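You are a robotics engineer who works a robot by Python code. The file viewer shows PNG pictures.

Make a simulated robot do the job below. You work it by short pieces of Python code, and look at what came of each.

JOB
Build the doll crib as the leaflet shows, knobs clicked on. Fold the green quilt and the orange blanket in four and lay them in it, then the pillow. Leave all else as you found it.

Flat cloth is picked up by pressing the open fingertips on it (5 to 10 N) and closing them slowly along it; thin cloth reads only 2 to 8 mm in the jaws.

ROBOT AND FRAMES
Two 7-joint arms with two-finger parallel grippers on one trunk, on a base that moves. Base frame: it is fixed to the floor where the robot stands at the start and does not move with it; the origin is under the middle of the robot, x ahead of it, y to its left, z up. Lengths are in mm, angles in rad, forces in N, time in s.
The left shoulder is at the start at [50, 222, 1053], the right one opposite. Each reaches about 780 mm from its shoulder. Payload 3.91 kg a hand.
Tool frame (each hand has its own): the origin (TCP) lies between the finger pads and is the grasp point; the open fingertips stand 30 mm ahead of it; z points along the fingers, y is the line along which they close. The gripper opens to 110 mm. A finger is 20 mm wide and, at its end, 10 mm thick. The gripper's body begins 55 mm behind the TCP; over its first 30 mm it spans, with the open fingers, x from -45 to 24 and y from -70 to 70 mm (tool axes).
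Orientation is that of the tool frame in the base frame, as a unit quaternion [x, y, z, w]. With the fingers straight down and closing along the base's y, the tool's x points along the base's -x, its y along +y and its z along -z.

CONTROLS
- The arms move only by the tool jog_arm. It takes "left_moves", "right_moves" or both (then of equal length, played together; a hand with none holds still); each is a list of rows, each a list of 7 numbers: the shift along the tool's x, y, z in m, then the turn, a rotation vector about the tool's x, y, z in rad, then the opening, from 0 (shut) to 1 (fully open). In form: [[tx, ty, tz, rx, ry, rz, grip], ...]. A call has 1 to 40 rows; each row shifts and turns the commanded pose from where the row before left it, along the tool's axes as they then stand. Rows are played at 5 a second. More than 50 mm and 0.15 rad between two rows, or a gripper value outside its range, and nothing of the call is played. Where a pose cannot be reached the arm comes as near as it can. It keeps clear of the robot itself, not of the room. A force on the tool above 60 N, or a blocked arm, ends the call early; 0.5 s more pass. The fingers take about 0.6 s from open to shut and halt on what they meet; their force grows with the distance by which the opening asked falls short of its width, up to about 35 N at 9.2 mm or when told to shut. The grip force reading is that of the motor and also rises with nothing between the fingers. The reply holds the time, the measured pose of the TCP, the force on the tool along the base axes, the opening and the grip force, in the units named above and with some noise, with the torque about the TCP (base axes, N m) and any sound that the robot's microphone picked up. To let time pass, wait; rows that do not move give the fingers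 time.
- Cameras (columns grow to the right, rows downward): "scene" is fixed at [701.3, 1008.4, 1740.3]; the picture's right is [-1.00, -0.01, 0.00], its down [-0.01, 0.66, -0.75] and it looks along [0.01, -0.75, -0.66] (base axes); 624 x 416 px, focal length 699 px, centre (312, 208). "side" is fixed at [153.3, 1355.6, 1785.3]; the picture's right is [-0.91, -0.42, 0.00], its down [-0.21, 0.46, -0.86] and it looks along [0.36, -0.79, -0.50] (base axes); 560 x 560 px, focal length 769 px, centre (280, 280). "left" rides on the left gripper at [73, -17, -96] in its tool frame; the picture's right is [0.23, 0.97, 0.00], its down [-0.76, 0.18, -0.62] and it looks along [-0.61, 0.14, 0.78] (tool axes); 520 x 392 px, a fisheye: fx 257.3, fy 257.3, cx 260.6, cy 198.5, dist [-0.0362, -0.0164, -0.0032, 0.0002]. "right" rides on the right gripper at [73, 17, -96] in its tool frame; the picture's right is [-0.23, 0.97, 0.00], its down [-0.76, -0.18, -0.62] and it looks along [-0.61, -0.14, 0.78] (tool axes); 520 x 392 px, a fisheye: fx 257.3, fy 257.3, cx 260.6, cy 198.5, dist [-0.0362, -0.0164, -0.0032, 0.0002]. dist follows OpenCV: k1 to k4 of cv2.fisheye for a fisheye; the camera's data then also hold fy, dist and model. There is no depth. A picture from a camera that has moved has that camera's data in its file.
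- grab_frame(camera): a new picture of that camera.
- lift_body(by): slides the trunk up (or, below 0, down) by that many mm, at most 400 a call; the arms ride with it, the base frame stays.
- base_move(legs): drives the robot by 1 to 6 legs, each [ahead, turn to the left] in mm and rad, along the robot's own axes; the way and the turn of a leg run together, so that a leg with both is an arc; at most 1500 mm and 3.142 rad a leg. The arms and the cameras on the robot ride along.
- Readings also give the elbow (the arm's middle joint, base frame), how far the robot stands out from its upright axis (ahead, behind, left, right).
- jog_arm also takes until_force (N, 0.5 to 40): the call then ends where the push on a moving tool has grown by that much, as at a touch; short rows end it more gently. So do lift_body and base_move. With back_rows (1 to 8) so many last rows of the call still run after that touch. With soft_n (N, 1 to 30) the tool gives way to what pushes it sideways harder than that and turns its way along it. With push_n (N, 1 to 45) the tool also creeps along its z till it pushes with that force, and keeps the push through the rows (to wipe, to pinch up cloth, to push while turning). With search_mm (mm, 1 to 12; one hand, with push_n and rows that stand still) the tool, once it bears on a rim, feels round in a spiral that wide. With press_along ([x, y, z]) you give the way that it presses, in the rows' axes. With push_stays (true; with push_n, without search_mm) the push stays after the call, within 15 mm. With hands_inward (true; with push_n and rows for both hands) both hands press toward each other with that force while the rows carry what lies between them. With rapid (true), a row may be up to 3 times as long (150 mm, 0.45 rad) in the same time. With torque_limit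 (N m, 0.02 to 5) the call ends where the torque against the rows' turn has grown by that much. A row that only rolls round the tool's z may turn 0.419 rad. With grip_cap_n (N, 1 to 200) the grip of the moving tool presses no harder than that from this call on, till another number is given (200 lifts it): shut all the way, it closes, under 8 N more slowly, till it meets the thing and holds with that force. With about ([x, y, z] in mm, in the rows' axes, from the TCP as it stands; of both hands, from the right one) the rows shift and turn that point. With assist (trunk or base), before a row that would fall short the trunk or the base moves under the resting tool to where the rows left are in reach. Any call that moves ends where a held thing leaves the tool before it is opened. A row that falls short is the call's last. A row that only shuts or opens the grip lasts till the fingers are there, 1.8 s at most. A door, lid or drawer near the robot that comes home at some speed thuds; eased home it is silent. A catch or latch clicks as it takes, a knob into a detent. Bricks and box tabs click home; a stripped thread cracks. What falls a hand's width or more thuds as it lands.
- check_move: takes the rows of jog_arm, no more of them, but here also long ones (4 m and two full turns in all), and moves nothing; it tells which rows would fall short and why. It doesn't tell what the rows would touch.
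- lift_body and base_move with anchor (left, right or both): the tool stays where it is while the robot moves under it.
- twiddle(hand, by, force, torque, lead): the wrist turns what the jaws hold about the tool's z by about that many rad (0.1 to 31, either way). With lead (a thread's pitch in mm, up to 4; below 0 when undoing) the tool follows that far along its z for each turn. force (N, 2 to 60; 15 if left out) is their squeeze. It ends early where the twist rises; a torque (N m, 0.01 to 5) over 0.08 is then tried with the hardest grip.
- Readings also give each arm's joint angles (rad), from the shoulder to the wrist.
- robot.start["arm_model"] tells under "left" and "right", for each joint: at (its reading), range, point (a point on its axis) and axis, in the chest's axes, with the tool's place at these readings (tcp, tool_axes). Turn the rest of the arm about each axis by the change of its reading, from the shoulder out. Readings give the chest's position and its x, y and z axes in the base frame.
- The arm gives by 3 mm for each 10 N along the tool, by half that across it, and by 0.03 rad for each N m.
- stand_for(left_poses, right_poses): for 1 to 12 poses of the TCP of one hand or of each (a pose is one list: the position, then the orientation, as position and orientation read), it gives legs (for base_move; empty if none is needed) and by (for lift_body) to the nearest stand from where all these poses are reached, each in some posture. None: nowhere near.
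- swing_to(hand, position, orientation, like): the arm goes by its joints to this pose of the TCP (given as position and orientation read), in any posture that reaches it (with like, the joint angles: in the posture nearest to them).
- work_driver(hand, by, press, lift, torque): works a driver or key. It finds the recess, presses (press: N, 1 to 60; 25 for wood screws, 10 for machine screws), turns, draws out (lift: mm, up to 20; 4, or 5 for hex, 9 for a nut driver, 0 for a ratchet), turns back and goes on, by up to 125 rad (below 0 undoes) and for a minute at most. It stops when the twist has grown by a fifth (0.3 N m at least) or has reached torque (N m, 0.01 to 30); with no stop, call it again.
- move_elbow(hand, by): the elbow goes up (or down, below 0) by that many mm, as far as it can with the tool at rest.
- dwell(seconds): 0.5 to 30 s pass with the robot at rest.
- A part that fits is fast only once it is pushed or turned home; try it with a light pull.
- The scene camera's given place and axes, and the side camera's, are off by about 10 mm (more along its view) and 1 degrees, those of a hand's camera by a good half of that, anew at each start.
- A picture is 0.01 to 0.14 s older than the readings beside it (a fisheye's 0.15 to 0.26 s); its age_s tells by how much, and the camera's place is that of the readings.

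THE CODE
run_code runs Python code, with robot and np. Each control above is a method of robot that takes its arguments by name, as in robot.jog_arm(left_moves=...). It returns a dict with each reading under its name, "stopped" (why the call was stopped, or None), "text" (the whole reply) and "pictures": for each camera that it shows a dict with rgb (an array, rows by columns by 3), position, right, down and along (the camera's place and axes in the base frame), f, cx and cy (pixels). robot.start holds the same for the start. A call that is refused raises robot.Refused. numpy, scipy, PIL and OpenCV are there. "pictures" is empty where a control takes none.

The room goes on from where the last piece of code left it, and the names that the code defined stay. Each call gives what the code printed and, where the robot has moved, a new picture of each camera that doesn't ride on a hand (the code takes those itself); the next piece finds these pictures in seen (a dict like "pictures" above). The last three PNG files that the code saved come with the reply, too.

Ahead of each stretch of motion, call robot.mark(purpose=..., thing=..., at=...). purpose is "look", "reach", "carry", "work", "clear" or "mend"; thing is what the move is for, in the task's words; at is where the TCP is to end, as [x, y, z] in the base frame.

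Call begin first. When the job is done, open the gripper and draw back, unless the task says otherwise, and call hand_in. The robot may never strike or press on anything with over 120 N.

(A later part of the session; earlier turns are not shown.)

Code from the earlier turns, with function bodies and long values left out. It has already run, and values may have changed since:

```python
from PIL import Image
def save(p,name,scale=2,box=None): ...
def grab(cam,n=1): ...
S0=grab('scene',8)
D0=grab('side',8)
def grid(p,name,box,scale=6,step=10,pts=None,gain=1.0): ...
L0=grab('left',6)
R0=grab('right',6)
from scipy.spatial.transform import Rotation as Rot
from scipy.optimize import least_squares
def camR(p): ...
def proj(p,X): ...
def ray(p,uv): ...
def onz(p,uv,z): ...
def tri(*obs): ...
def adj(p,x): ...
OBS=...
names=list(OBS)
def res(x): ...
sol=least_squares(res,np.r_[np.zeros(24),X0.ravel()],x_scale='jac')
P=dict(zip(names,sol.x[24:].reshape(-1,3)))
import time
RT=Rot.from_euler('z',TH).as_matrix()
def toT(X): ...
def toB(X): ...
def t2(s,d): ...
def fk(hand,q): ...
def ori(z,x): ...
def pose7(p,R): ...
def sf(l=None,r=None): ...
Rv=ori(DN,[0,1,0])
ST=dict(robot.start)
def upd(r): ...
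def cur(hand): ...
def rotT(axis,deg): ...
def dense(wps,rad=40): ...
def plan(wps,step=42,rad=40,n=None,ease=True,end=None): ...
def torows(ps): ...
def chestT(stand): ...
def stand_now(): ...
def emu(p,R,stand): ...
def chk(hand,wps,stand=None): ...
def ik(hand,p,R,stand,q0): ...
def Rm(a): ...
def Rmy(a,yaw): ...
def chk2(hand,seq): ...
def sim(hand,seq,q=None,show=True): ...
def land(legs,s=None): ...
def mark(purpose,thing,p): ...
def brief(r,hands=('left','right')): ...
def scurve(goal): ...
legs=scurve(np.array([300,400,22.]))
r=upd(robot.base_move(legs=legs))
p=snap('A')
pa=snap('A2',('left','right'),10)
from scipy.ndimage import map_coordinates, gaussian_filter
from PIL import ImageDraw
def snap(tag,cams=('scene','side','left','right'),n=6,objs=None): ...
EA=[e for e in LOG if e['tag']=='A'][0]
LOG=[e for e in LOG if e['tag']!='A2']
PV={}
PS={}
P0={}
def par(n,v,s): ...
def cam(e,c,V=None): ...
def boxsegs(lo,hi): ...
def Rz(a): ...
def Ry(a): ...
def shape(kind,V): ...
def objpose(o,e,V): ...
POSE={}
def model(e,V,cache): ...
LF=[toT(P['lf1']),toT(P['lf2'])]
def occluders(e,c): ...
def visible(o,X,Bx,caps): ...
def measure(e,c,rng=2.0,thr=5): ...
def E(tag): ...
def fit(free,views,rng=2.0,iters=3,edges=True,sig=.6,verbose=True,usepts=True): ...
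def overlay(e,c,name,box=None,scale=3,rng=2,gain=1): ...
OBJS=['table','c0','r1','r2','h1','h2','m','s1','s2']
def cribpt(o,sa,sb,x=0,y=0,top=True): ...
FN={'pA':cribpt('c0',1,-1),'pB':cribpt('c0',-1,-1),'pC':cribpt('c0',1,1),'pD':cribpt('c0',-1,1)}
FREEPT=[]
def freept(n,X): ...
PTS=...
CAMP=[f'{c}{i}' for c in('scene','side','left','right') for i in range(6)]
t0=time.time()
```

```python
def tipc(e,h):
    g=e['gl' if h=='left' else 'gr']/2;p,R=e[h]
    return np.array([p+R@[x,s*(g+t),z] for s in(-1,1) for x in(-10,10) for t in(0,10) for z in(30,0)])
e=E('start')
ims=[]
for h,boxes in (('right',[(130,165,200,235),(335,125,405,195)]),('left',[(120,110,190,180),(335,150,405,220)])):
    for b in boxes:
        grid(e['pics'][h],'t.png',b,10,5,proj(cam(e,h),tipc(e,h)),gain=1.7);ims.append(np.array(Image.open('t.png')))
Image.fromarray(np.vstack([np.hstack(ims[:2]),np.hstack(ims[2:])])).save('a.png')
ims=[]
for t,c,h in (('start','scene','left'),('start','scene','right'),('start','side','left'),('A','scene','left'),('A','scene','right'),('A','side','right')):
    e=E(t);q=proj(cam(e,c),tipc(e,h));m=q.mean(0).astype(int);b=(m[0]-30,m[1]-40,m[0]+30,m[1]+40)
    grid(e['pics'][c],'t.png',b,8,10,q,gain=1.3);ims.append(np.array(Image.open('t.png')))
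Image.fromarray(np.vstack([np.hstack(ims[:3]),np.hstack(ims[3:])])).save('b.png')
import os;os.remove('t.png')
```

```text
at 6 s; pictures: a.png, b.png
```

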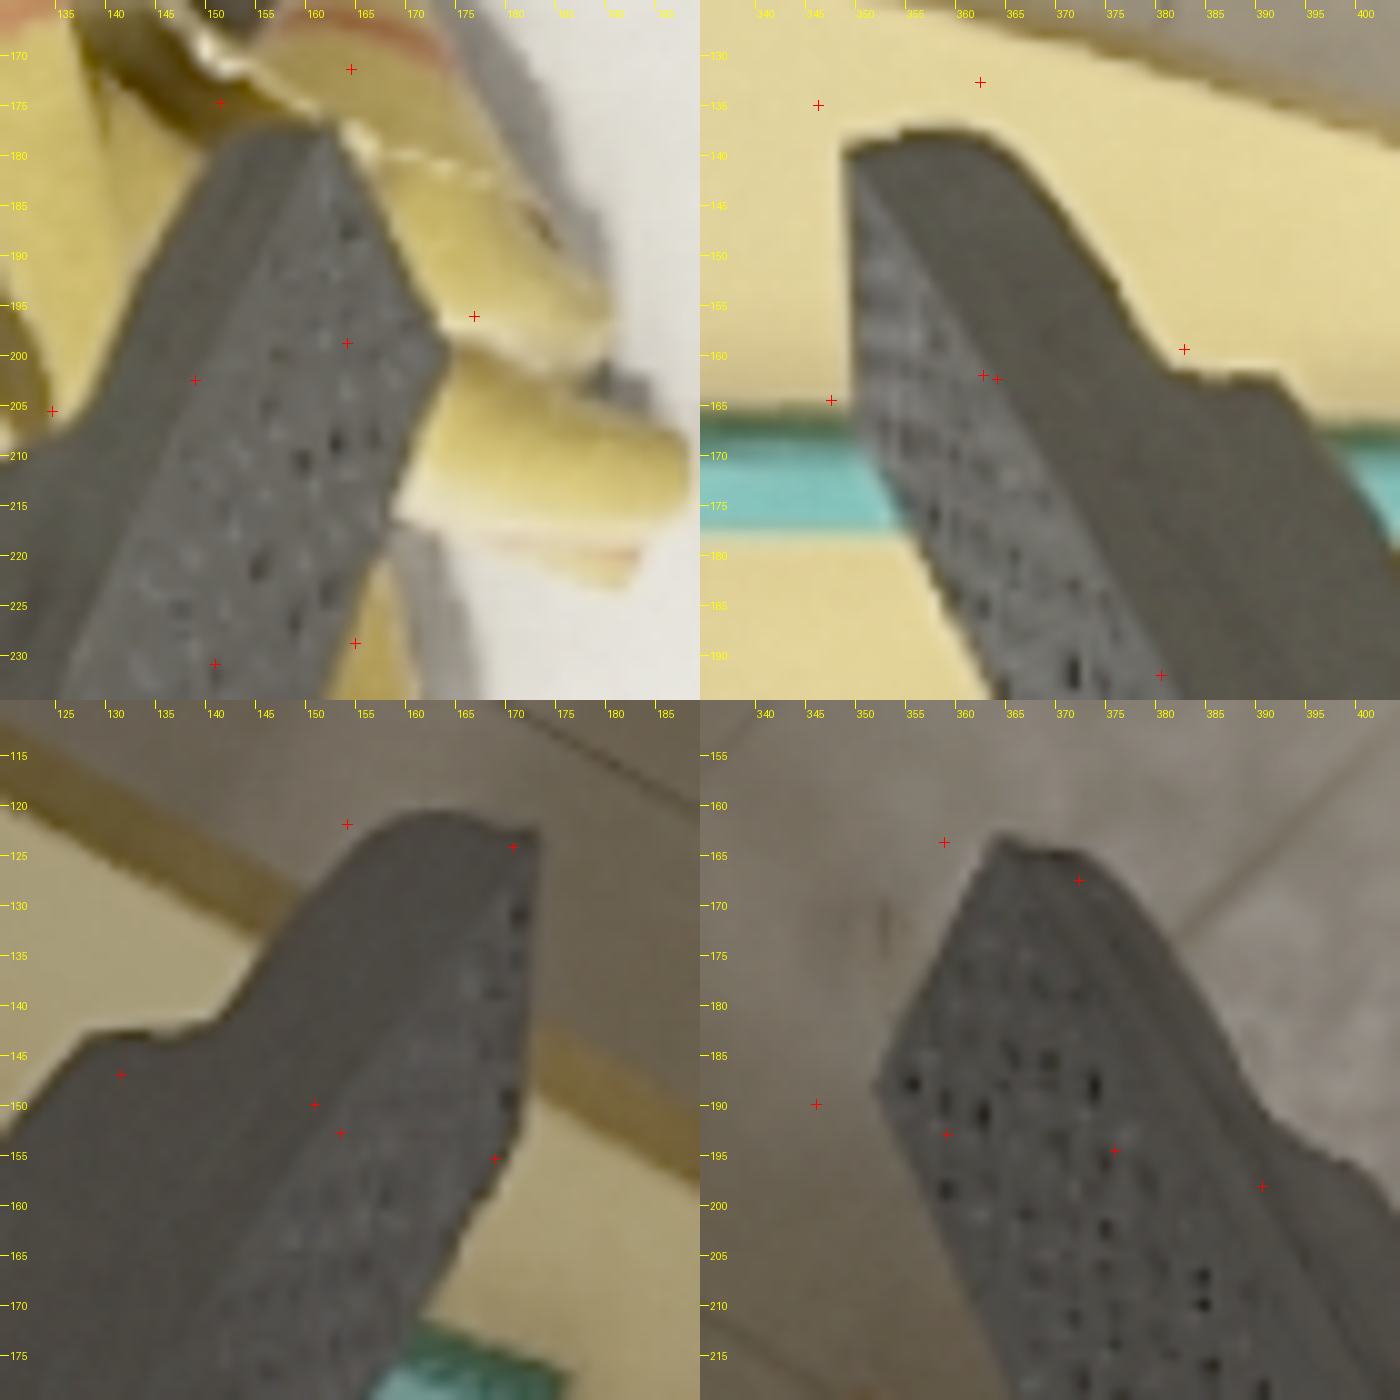

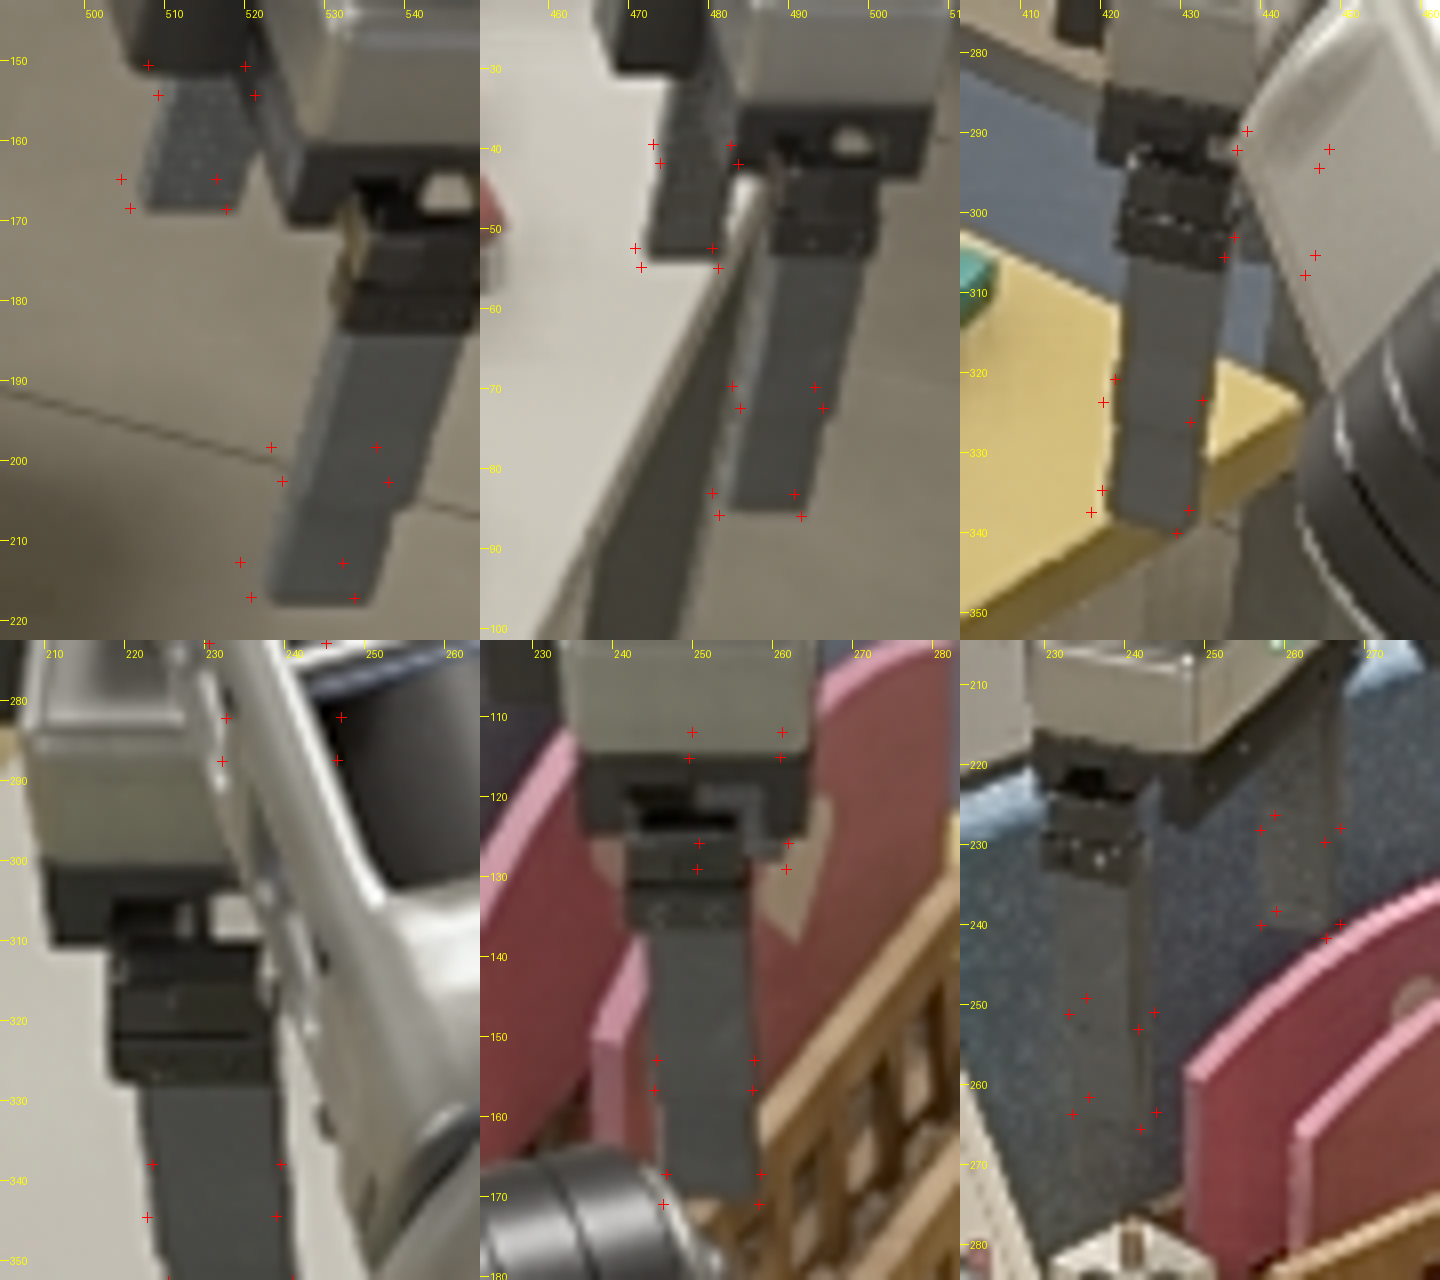

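```python
par('fw',10,.5);par('fz',30,.5);par('fg',0,.4);par('ft',10,1);par('fr',1.5,1.5);par('scx',24,2);par('scz',-62,6);par('sca',26,10);par('scb',55,10)
def tp(tag,h,f): 
    return lambda V:E(tag)[h][0]+E(tag)[h][1]@f(V)
def tipf(x,s): return lambda V:np.array([x*V['fw'],s*(54.95+V['fg']),V['fz']])
for h,l in (('right',[((1,-1),(162.5,176.6)),((-1,-1),(174.3,199.2)),((1,1),(348.6,139.4)),((-1,1),(349.8,167))]),('left',[((1,-1),(173.3,122.3)),((-1,-1),(171.5,152.5)),((1,1),(364.3,162.6)),((-1,1),(351.6,188))])):
    for a,uv in l: PTS.append(('start',h,tp('start',h,tipf(*a)),uv,.5))
ims=[]
for h,l in (('right',[(100,299),(146,302),(330,286),(409,268)]),('left',[(105,237),(195,258),(397,278),(442,277)])):
    row=[]
    for u,v in l:
        grid(E('start')['pics'][h],'t.png',(u-15,v-15,u+16,v+16),11,5,[(u,v)],gain=2.5);row.append(np.array(Image.open('t.png')))
    ims.append(np.hstack(row))
Image.fromarray(np.vstack(ims)).save('a.png');os.remove('t.png')
def model(e,V,cache):
    S=[];Bx=[];tags=[]
    for o in e['objs']:
        if o=='table':
            R=Rz(V['ta']);p=np.array([V['tu'],V['tv'],V['zt']]);c=[np.array(x,float) for x in((0,0,0),(V['tD'],0,0),(V['tD'],V['tW'],0),(0,V['tW'],0))]
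            s=[(c[i],c[(i+1)%4]) for i in range(4)];b=[]
        else:
            if o[0] not in cache: s,b=shape(o[0],V);cache[o[0]]=(np.array(s),b)
            s,b=cache[o[0]];p,R=objpose(o,e,V)
        S.append(np.array(s)@R.T+p);Bx+=[(p,R,lo,hi,0.3) for lo,hi in b];tags+=[o]*len(s)
    for h,g in(('left',e['gl']),('right',e['gr'])):
        p,R=e[h];g=g/2+V['fg'];w,z,t,r=V['fw'],V['fz'],V['ft'],V['fr'];s=[]
        for k in(-1,1):
            s+=[((x,k*g,-25),(x,k*g,z)) for x in(-w,w)]+[((-w,k*g,z),(w,k*g,z))]+[((x,k*(g+t),4),(x,k*(g+t),z-6)) for x in(-w,w)]+[((-w,k*(g+t-r),z-r),(w,k*(g+t-r),z-r))]
            for a,b in((np.array([-w,k*g,-60]),np.array([w,k*(g+t-r),z-r])),(np.array([-w,k*g,-60]),np.array([w,k*(g+t),z-5])),(np.array([-w,k*g,-60]),np.array([w,k*(g+2),z])),(np.array([-w,k*(g+1),-60]),np.array([w,k*(g+17),1]))):
                Bx.append((p,R,np.minimum(a,b),np.maximum(a,b),.3))
        S.append(np.array(s,float)@R.T+p);tags+=['f'+h]*len(s)
    return np.concatenate(S),Bx,tags
def occluders(e,c):
    Bx=[];caps=[]
    d=np.array([LF[0][0]-LF[1][0],0,LF[0][2]-LF[1][2]]);L=np.linalg.norm(d);d/=L
    Bx.append((LF[1],np.array([d,[0,1,0],np.cross(d,[0,1,0])]).T,np.array([0,-425,-1]),np.array([L,3,1]),0))
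    Bx.append((np.array([0,0,PV['zt']]),np.eye(3),np.array([735,15,0]),np.array([995,190,38]),0))
    Bx.append((np.array([0,0,PV['zt']]),np.eye(3),np.array([800,720,0]),np.array([1050,1000,30]),0))
    o,Q=chestT(e['stand'])
    for h,g in(('left',e['gl']),('right',e['gr'])):
        p,R=e[h]
        for lo,hi in (((-14,g/2+1,-60),(14,g/2+24,-38)),((-14,-g/2-24,-60),(14,-g/2-1,-38)),((-48,-74,-90),(26,74,-53)),((-48,-74,-190),(40,74,-85))): Bx.append((p,R,np.array(lo),np.array(hi),0))
        pts=fk(h,e['q'][h])[2]@Q.T+o
        if c!=h: caps+=[(pts[1],pts[3],65),(pts[3],pts[5],55),(pts[5],p-R[:,2]*120,48),(p+R@[80,0,-105],p+R@[40,0,-150],28)]
    if c in('scene','side'): caps+=[(o+Q@[0,-200,0],o+Q@[0,200,0],85),(o+Q@[-100,0,-500],o+Q@[-100,0,50],150),(o+Q@[0,0,150],o+Q@[100,0,380],100)]
    return Bx,caps
for c,h,l in (('scene','left',[((-1,-1),(507.3,168.8)),((1,-1),(519.2,168.8))]),('scene','right',[((-1,-1),(472,54)),((1,-1),(481.5,54))])):
    for a,uv in l: PTS.append(('start',c,tp('start',h,tipf(*a)),uv,.5))
s=fit(CAMP+['zt','A','B','h','Hp','peg','c0u','c0v','c0a','fw','fz','fg']+FREEPT,[],edges=False,iters=1)
```

```text
cost 35.1 n 293
scene0=-9.34(2.51), scene1=1.20(2.41), scene2=16.74(1.99), scene3=-0.68(0.11), scene4=0.27(0.11), scene5=-0.33(0.09), side0=2.05(4.03), side1=-0.49(4.02), side2=0.22(3.15), side3=-0.05(0.13), side4=0.55(0.13), side5=-0.05(0.13), left0=-5.76(0.43), left1=5.00(0.57), left2=4.59(0.97), left3=0.58(0.18), left4=-0.16(0.13), left5=0.15(0.11), right0=1.73(0.42), right1=-5.51(0.58), right2=-1.39(0.99), right3=-0.53(0.18), right4=0.59(0.13), right5=-0.20(0.09), zt=757.90(5.29), A=220.01(0.72), B=319.36(0.66), h=15.78(0.21), Hp=162.68(5.16), peg=8.02(1.09), c0u=647.98(0.48), c0v=511.48(0.32), c0a=-0.07(0.12), fw=9.44(0.12), fz=29.96(0.49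), fg=0.45(0.33), PK1u=648.34(1.25), PK1v=-13.38(1.09), PK1z=769.71(1.57), PK2u=646.24(1.19), PK2v=50.23(1.07), PK2z=769.08(1.53), PK3u=636.47(2.43), PK3v=165.60(4.08), PK3z=769.53(3.88), PK4u=525.07(0.99), PK4v=287.13(0.97), PK4z=768.76(1.46), Ptcu=482.08(1.01), Ptcv=-59.42(0.95), Ptcz=755.92(1.55), Pm1u=967.98(9.69), Pm1v=244.65(10.67), Pm1z=942.30(8.93), Pm2u=960.29(9.92), Pm2v=-37.76(13.72), Pm2z=945.18(9.00), Ph1au=849.59(1.92), Ph1av=205.47(1.69), Ph1az=867.77(2.59), Ph1bu=848.65(3.26), Ph1bv=4.86(5.22), Ph1bz=864.89(4.13), Ph2au=900.77(3.89), Ph2av=203.53(4.69), Ph2az=866.87(4.25), Ph2bu=895.84(3.98), Ph2bv=10.20(5.55), Ph2bz=869.87(4.33), Pr1au=754.66(1.05), Pr1av=255.16(0.98), Pr1az=856.68(2.12), Pr1bu=754.38(1.87), Pr1bv=-45.89(3.92), Pr1bz=852.76(3.14), Pr2au=804.14(1.33), Pr2av=255.33(1.07), Pr2az=856.82(2.22), Pr2bu=804.99(2.50), Pr2bv=-46.35(4.73), Pr2bz=852.60(3.64), Ps1au=532.72(1.91), Ps1av=244.27(3.49), Ps1az=772.92(3.56), Ps1bu=584.99(1.17), Ps1bv=-30.94(1.04), Ps1bz=773.33(1.57), Ps2au=812.15(3.12), Ps2av=684.93(2.41), Ps2az=770.41(4.34), Ps2bu=809.54(1.15), Ps2bv=406.99(0.87), Ps2bz=772.84(1.83), Plf1u=995.08(4.56), Plf1v=281.74(4.70), Plf1z=1024.56(3.88), Plf2u=847.20(3.38), Plf2v=702.44(2.44), Plf2z=761.87(4.54), Pq1u=780.14(1.71), Pq1v=742.19(1.12), Pq1z=760.32(2.74), Pheartu=848.11(2.51), Pheartv=102.52(3.24), Pheartz=827.99(3.54)
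at 6 s; pictures: a.png
```

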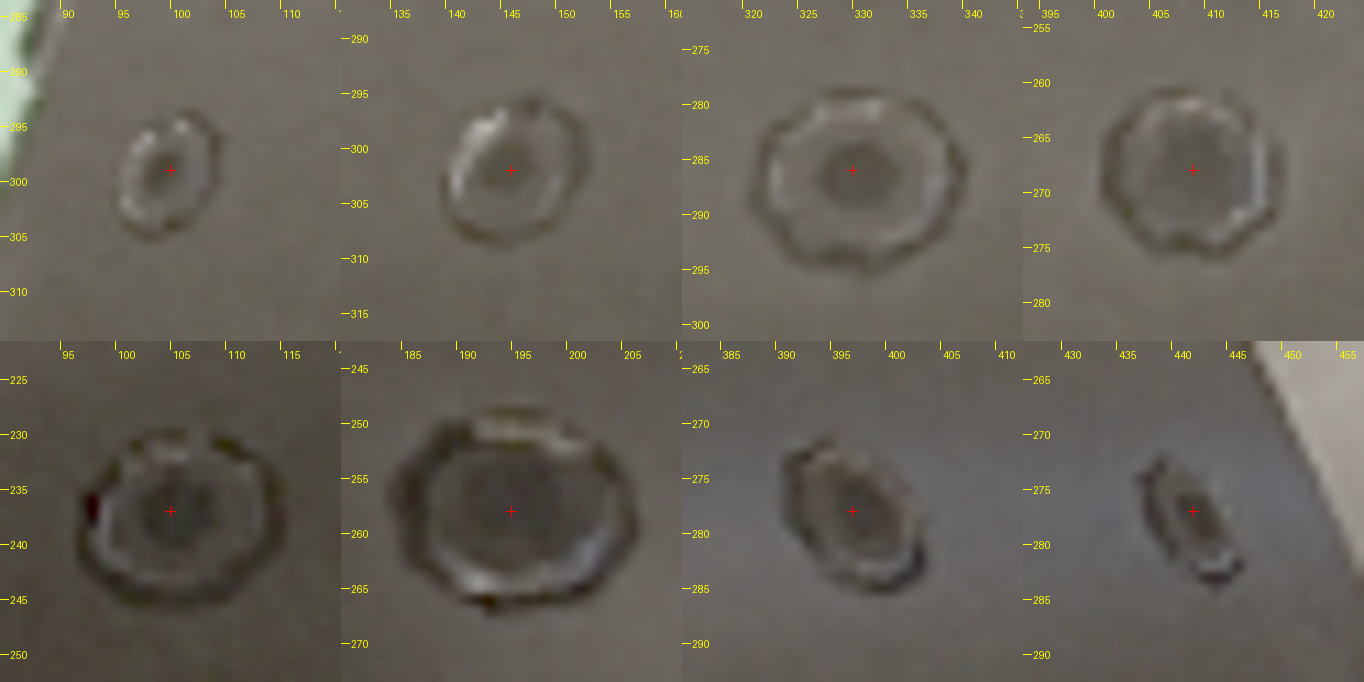

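```python
def scr(k,s): return lambda V:np.array([V['scx'],s*V[k],V['scz']])
for h,l in (('right',[(99.6,299.3),(146.2,302.1),(330.4,286.6),(408.8,268.1)]),('left',[(105.6,237.6),(195.2,257.6),(397.2,278.2),(441.8,277.6)])):
    for a,uv in zip((('scb',-1),('sca',-1),('sca',1),('scb',1)),l): PTS.append(('start',h,tp('start',h,scr(*a)),uv,.5))
PV['zt']=756;PV['Hp']=164
FING=['fw','fz','fg','ft','fr','scx','scz','sca','scb']
s=fit(CAMP+['A','B','h','Hp','peg','c0u','c0v','c0a']+FING+FREEPT,[],edges=False,iters=1,verbose=False)
print({k:round(PV[k],2) for k in FING},s.cost)
PV.update(r1u=754.6,r1v=104.5,r2u=804.5,r2v=104.5,h1u=849.5,h1v=104.5,h2u=899.5,h2v=104.5,mu=962,mv=104,s1u=558.9,s1v=106.6,s2u=810,s2v=546.5,rL=300,rH=95,hL=200,tv=-59.5)
for k in ('h1v','h2v','r1v','r2v','mv'): P0[k]=104.5
CRIB=['zt','A','B','h','Hp','w','d','Hb','e','tb','peg','c0u','c0v','c0a'];TAB=['tu','tv','ta','tD','tW']
DIM=['rL','rT','rH','rz','hL','hH','hA','hT','mL','mW','mT','sL','sW','sH'];PARTS=[n+k for n in('r1','r2','h1','h2','m','s1','s2') for k in ('uval' if n[0]!='s' else 'uva')]
print(onz(cam(E('A'),'left'),(447,175),756))
PV['tW']=P0['tW']=onz(cam(E('A'),'left'),(447,175),756)[1]+59.5
VIEWS=[(e,c) for e in LOG for c in e['pics']]
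t0=time.time()
s=fit(CRIB+TAB+DIM+PARTS,VIEWS,rng=2.5,iters=2,verbose=False);print(time.time()-t0)
overlay(E('start'),'scene','a.png',(110,40,450,416),4)
overlay(E('A'),'right','b.png',None,3)
overlay(E('A'),'left','c.png',None,3)
```

```text
{'fw': np.float64(9.45), 'fz': np.float64(29.99), 'fg': np.float64(0.5), 'ft': np.float64(10.0), 'fr': np.float64(1.5), 'scx': np.float64(23.65), 'scz': np.float64(-63.46), 'sca': np.float64(24.76), 'scb': np.float64(45.18)} 37.91554139294322
[ 492.85 1090.39  756.  ]
5.975705862045288
at 6 s; pictures: a.png, b.png, c.png
```

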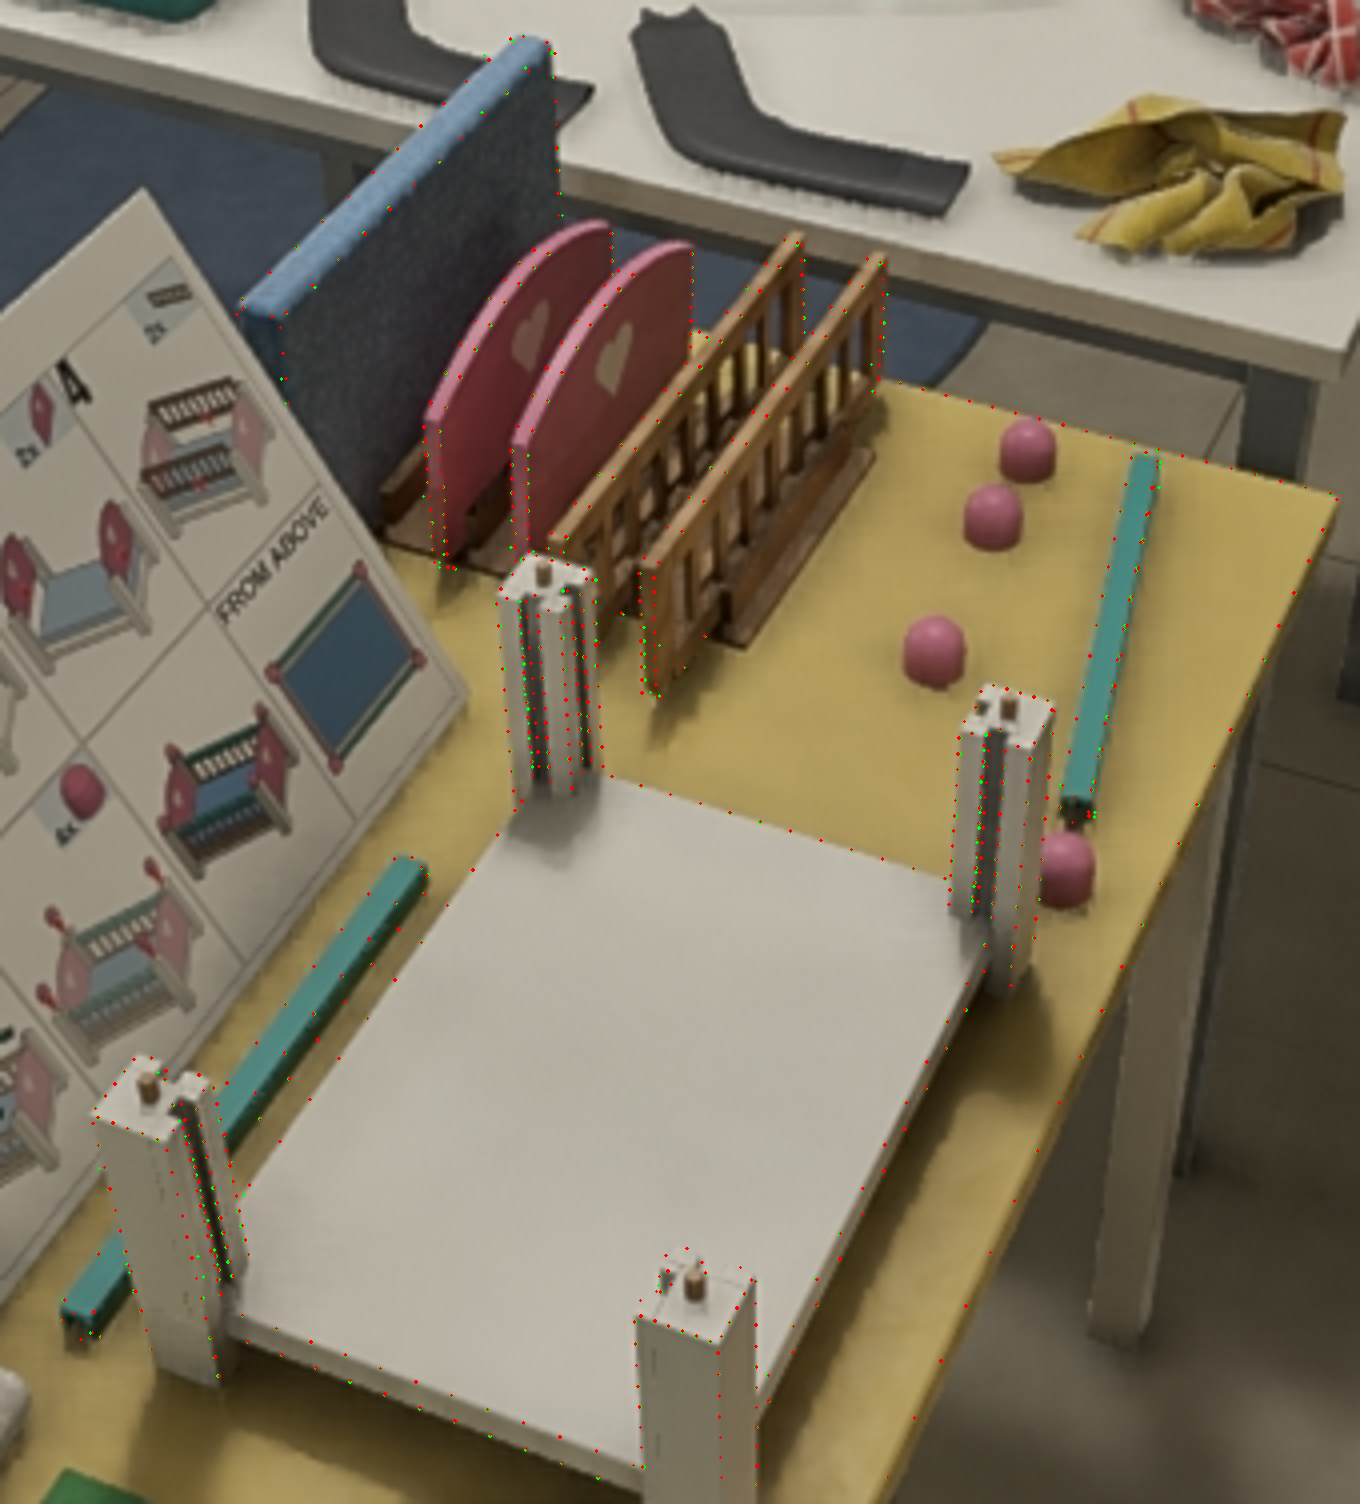

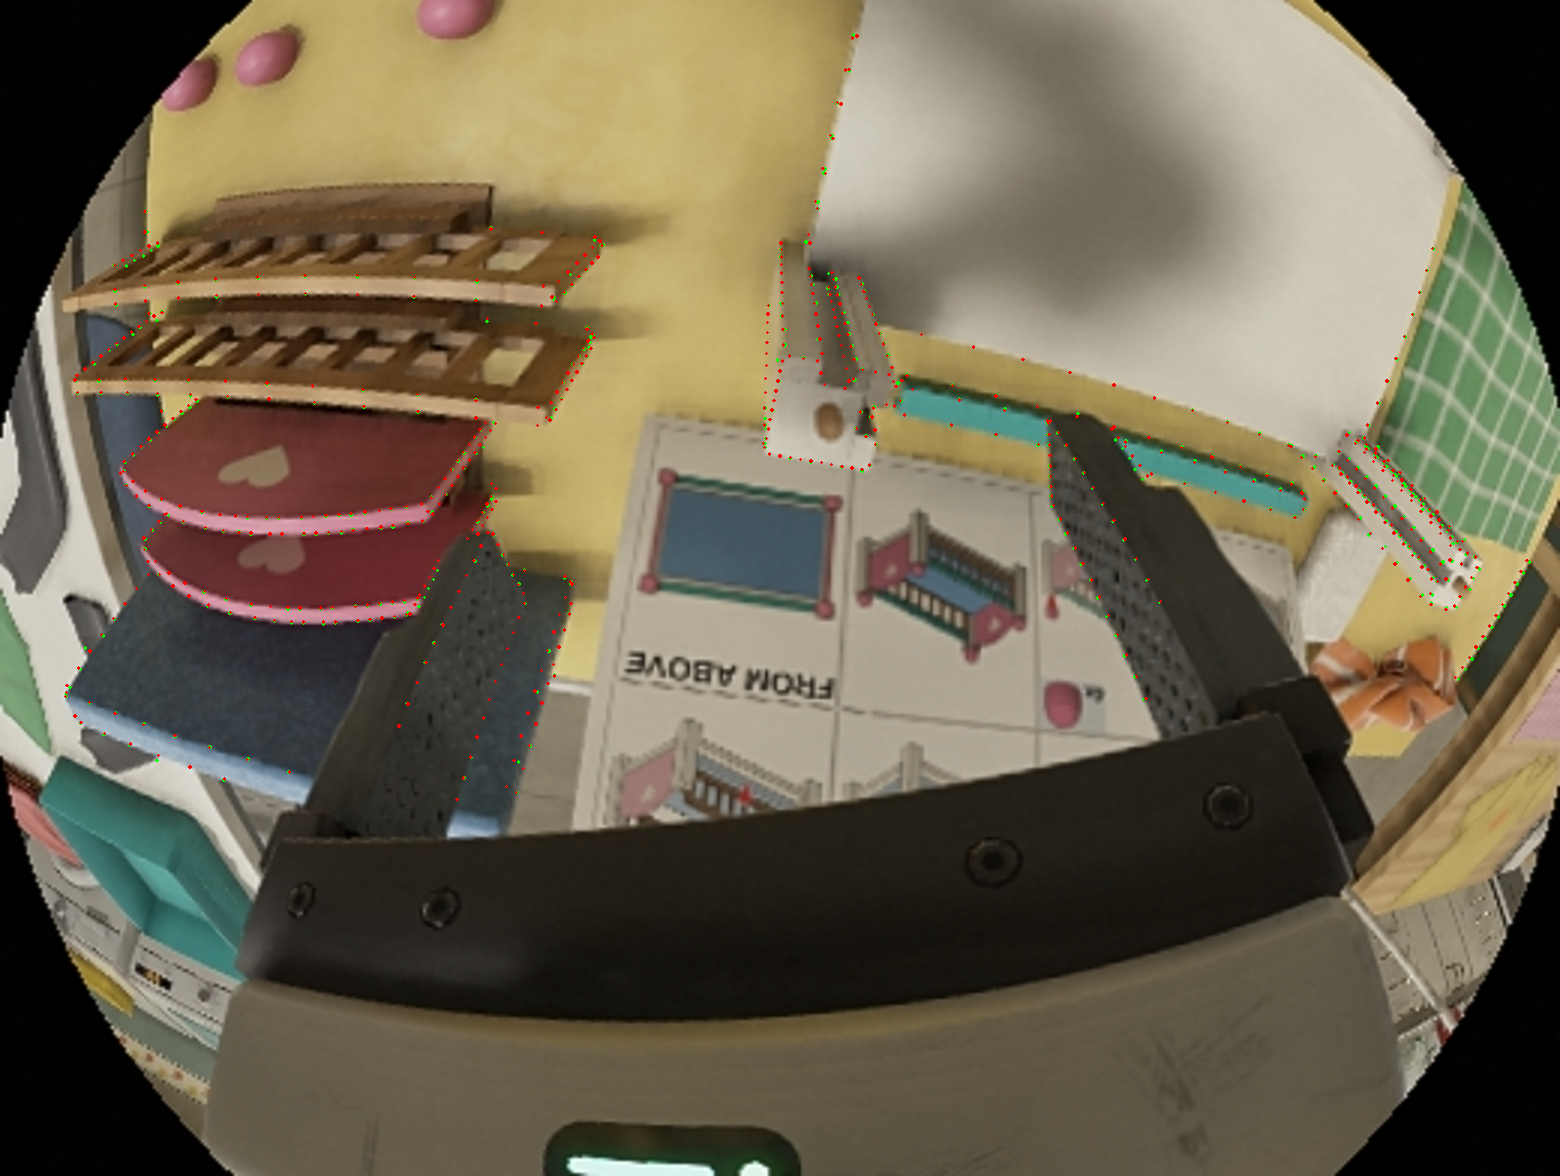

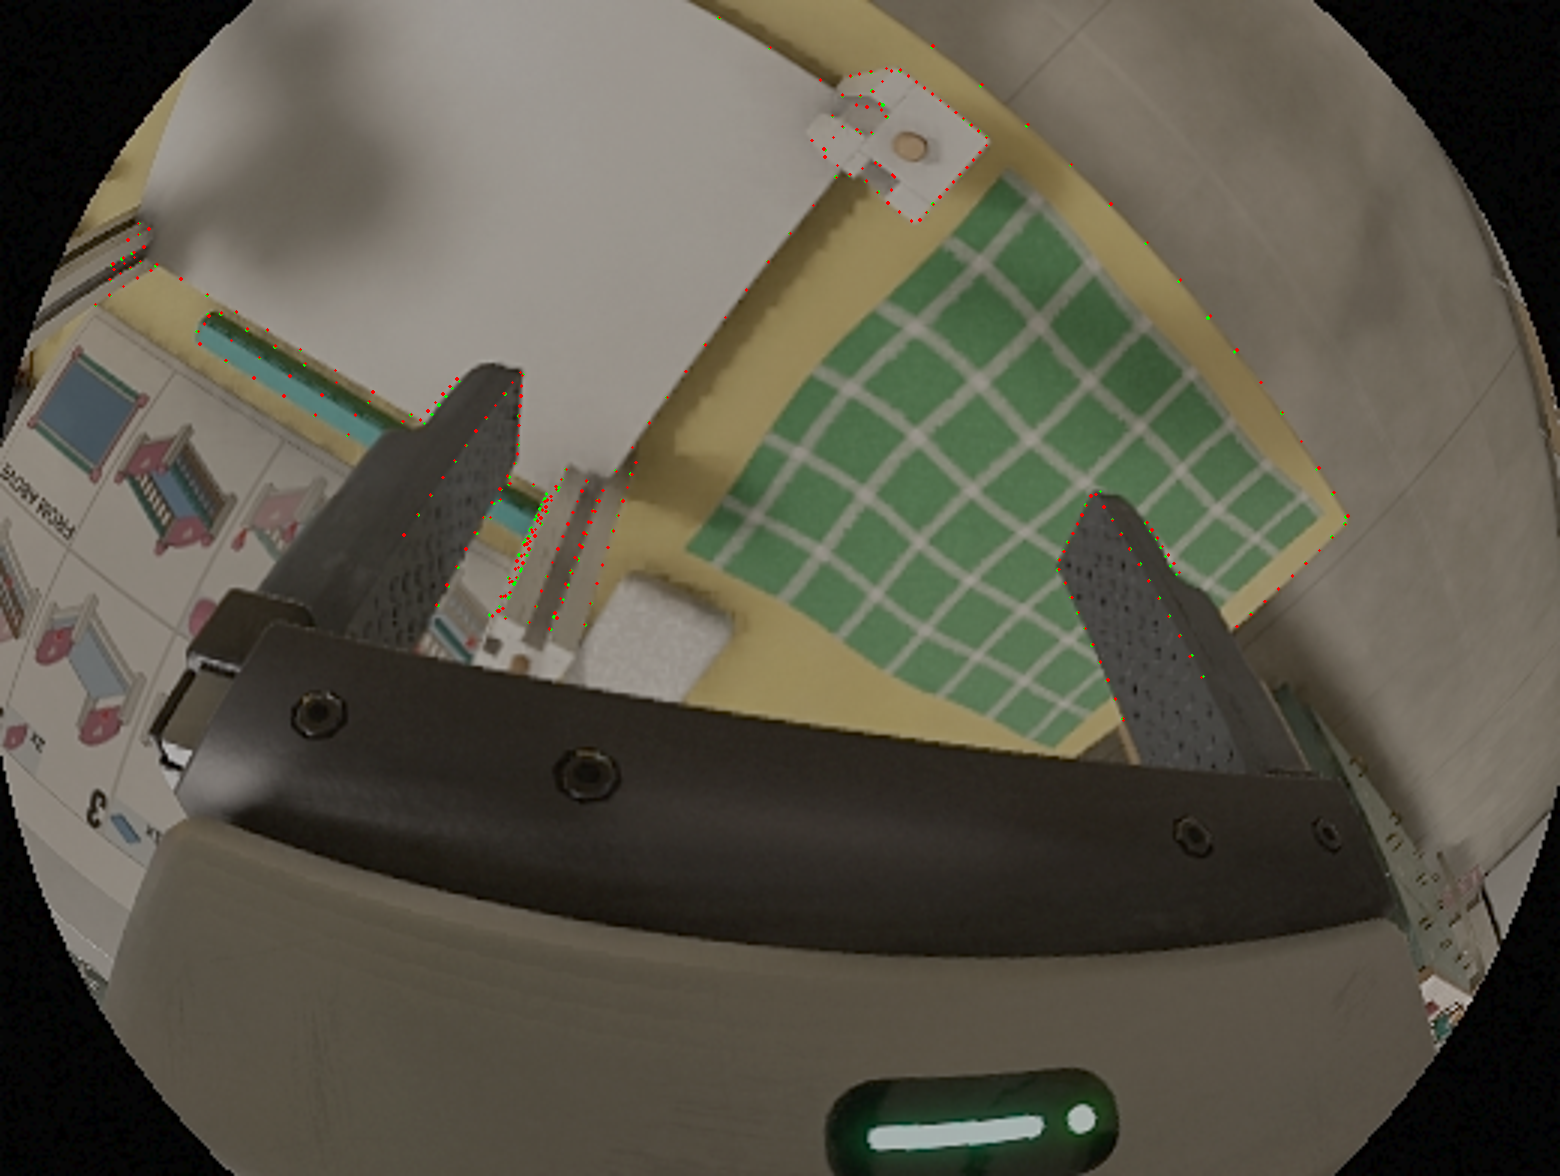

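```python
keep=['K1','K2','K3','K4','heart','lf1','q1']
drop=[FN[n] for n in names if n not in keep and n[0]!='p']
PTS=[x for x in PTS if not any(x[2] is f for f in drop)];FREEPT=['P'+n+k for n in keep for k in 'uvz']
def viewpar(e,c):
    ks=[f"{e['tag']}{c}{i}" for i in range(6)]
    for i,k in enumerate(ks):
        if k not in PV: par(k,0,.4 if i<3 else .0008)
    return ks
t0=time.time()
s=fit(CAMP+CRIB+TAB+DIM+PARTS+FING+FREEPT,VIEWS,rng=1.5,iters=3);print(time.time()-t0)
```

```text
cost 300.2 n 3698
scene0=-10.96(0.81), scene1=1.45(0.95), scene2=19.36(0.61), scene3=-0.66(0.04), scene4=0.35(0.04), scene5=-0.42(0.03), side0=-0.88(1.07), side1=-1.74(1.59), side2=1.84(0.82), side3=-0.08(0.05), side4=0.65(0.04), side5=-0.09(0.04), left0=-6.54(0.11), left1=4.79(0.34), left2=3.85(0.58), left3=0.53(0.05), left4=0.05(0.04), left5=0.31(0.03), right0=1.93(0.08), right1=-4.91(0.34), right2=-1.77(0.59), right3=-0.28(0.05), right4=0.49(0.03), right5=-0.13(0.02), zt=757.12(0.70), A=220.04(0.14), B=320.16(0.17), h=15.90(0.04), Hp=161.71(0.31), w=9.50(0.14), d=6.85(0.16), Hb=46.24(0.30), e=5.59(0.10), tb=17.34(0.33), peg=9.99(0.43), c0u=647.68(0.21), c0v=511.68(0.12), c0a=0.06(0.02), tu=479.37(0.35), tv=-59.58(0.29), ta=-0.30(0.03), tD=569.17(0.65), tW=1150.21(1.03), rL=300.21(0.50), rT=7.91(0.19), rH=88.85(0.81), rz=8.07(0.77), hL=199.76(0.89), hH=99.70(0.96), hA=29.13(0.58), hT=8.53(0.20), mL=290.50(1.18), mW=177.62(0.90), mT=24.79(0.51), sL=279.68(0.55), sW=14.52(0.20), sH=17.24(0.31), r1u=754.40(0.55), r1v=103.93(0.33), r1a=-0.47(0.08), r1l=-0.11(0.34), r2u=804.98(0.70), r2v=103.39(0.39), r2a=-0.53(0.08), r2l=-0.48(0.44), h1u=854.30(0.82), h1v=103.44(0.73), h1a=-0.35(0.17), h1l=-2.41(0.38), h2u=903.59(1.09), h2v=103.55(0.75), h2a=-0.29(0.21), h2l=-2.00(0.52), mu=967.26(1.45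), mv=103.24(0.76), ma=-0.44(0.19), ml=-1.41(0.44), s1u=559.24(0.30), s1v=106.32(0.42), s1a=10.63(0.09), s2u=809.12(0.31), s2v=547.01(0.41), s2a=-0.30(0.09), fw=9.60(0.06), fz=29.99(0.49), fg=0.55(0.18), ft=9.24(0.12), fr=-0.75(0.41), scx=23.24(0.21), scz=-63.53(0.57), sca=25.04(0.14), scb=45.67(0.24), PK1u=648.00(1.05), PK1v=-13.91(0.88), PK1z=769.01(1.33), PK2u=645.89(1.00), PK2v=49.80(0.84), PK2z=768.50(1.27), PK3u=636.16(2.32), PK3v=165.65(3.90), PK3z=770.29(3.65), PK4u=524.73(0.78), PK4v=287.06(0.75), PK4z=769.00(1.16), Pheartu=847.10(2.25), Pheartv=102.28(2.94), Pheartz=828.18(3.15), Plf1u=993.76(4.17), Plf1v=282.54(4.35), Plf1z=1024.81(3.44), Pq1u=778.27(1.36), Pq1v=742.23(0.89), Pq1z=762.43(1.97)
13.506356000900269
at 6 s; pictures: none, as the robot has not moved
```

```python
CMD={h:None for h in('left','right')}   # last commanded pose (table axes), if known
GR={'left':1.,'right':1.}
def start_of(h,meas=False):
    p,R=cur(h) if (CMD[h] is None or meas) else CMD[h];return (p,R,GR[h])
def mkrows(paths,step=42,rad=40,n=None,meas=False):
    W={h:[start_of(h,meas)]+[(np.array(w[0],float),w[1],w[2] if len(w)>2 else None) for w in ws] for h,ws in paths.items()}
    for h in W:
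        for i in range(1,len(W[h])):
            if W[h][i][2] is None: W[h][i]=(W[h][i][0],W[h][i][1],W[h][i-1][2])
    if n is None: n=max(len(plan(W[h],step,rad))-1 for h in W)
    PSS={h:plan(W[h],step,rad,n=n) for h in W}
    return {h+'_moves':torows(PSS[h]) for h in W},PSS
def test(paths,**kw):
    rows,_=mkrows(paths,**kw);print(len(list(rows.values())[0]),'rows:',robot.check_move(**rows)['text'])
def go(paths,step=42,rad=40,n=None,meas=False,hold=0,quiet=False,check=True,**kw):
    rows,PSS=mkrows(paths,step,rad,n,meas)
    for k in rows: rows[k]+=[[0,0,0,0,0,0,rows[k][-1][6]]]*hold
    if check:
        t=robot.check_move(**rows)['text']
        if 'every row is in reach' not in t: raise RuntimeError(t)
    r=upd(robot.jog_arm(**rows,**kw))
    for h in PSS:
        GR[h]=PSS[h][-1][2];CMD[h]=PSS[h][-1][:2] if (r['stopped'] is None and not any(k in kw for k in('soft_n','push_n'))) else None
    if not quiet: brief(r,list(paths))
    return r
def grip(h,g,n=1,**kw):
    hs=[h] if isinstance(h,str) else h
    r=upd(robot.jog_arm(**{k+'_moves':[[0,0,0,0,0,0,g]]*n for k in hs},**kw))
    for k in hs: GR[k]=g
    brief(r,hs);return r
RLw=rotT([1,0,0],-15)@Rv
print(RLw[:,2])
Rmg=rotT([0,0,1],-.4)@Rv
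path={'right':[((963,103.3,1005),Rmg,.55)],'left':[((620,830,1030),RLw,.6)]}
test(path)
```

```text
[ 0.   -0.26 -0.97]
17 rows: every row is in reach
at 6 s; pictures: scene, side
```

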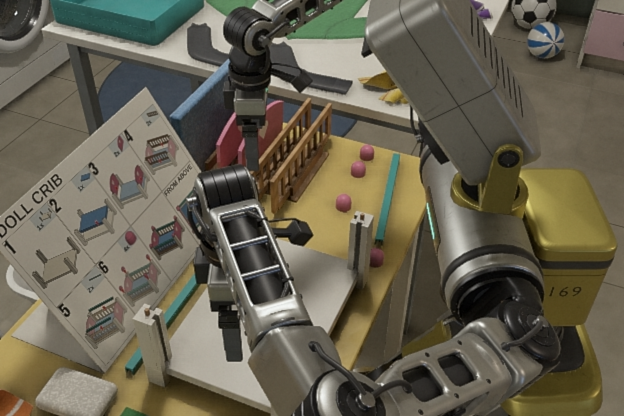

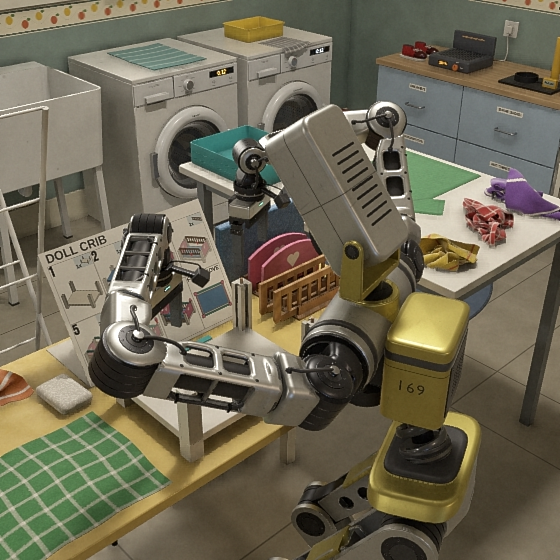

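```python
path={'right':[((963,103.3,1005),Rmg,.55)],'left':[((620,830,1030),RLw,.32)]}
mark('reach','mattress',(963,103.3,1005))
r=go(path)
p=snap('m_pre');e=E('m_pre')
overlay(e,'right','a.png',None,3);overlay(e,'left','b.png',None,3)
```

```text
t 9.9 stopped: None
  right [ 963.7  103.  1004.9] z [0.004, 0.002, -1.0] x [0.005, 1.0, 0.002] F [0.9 0.5 0.8] M [-0.12  0.3   0.02] gap 61.7 0.0 q [-0.815, 2.389, 0.257, 0.752, -0.691, 1.532, -1.541]
  left [ 620.   830.2 1029.9] z [0.002, -0.26, -0.966] x [-0.002, 0.966, -0.26] F [-0.6  0.2  1.9] M [ 0.11 -0.05  0.02] gap 36.7 0.1 q [1.806, 0.888, -1.382, 1.449, 1.953, -1.892, -1.285]
  > left joints allow a turn about the tool's z of: [1.745, -4.363]
  > right joints allow a turn about the tool's z of: [4.712, -1.571]
at 10 s; pictures: scene, side, a.png, b.png
```

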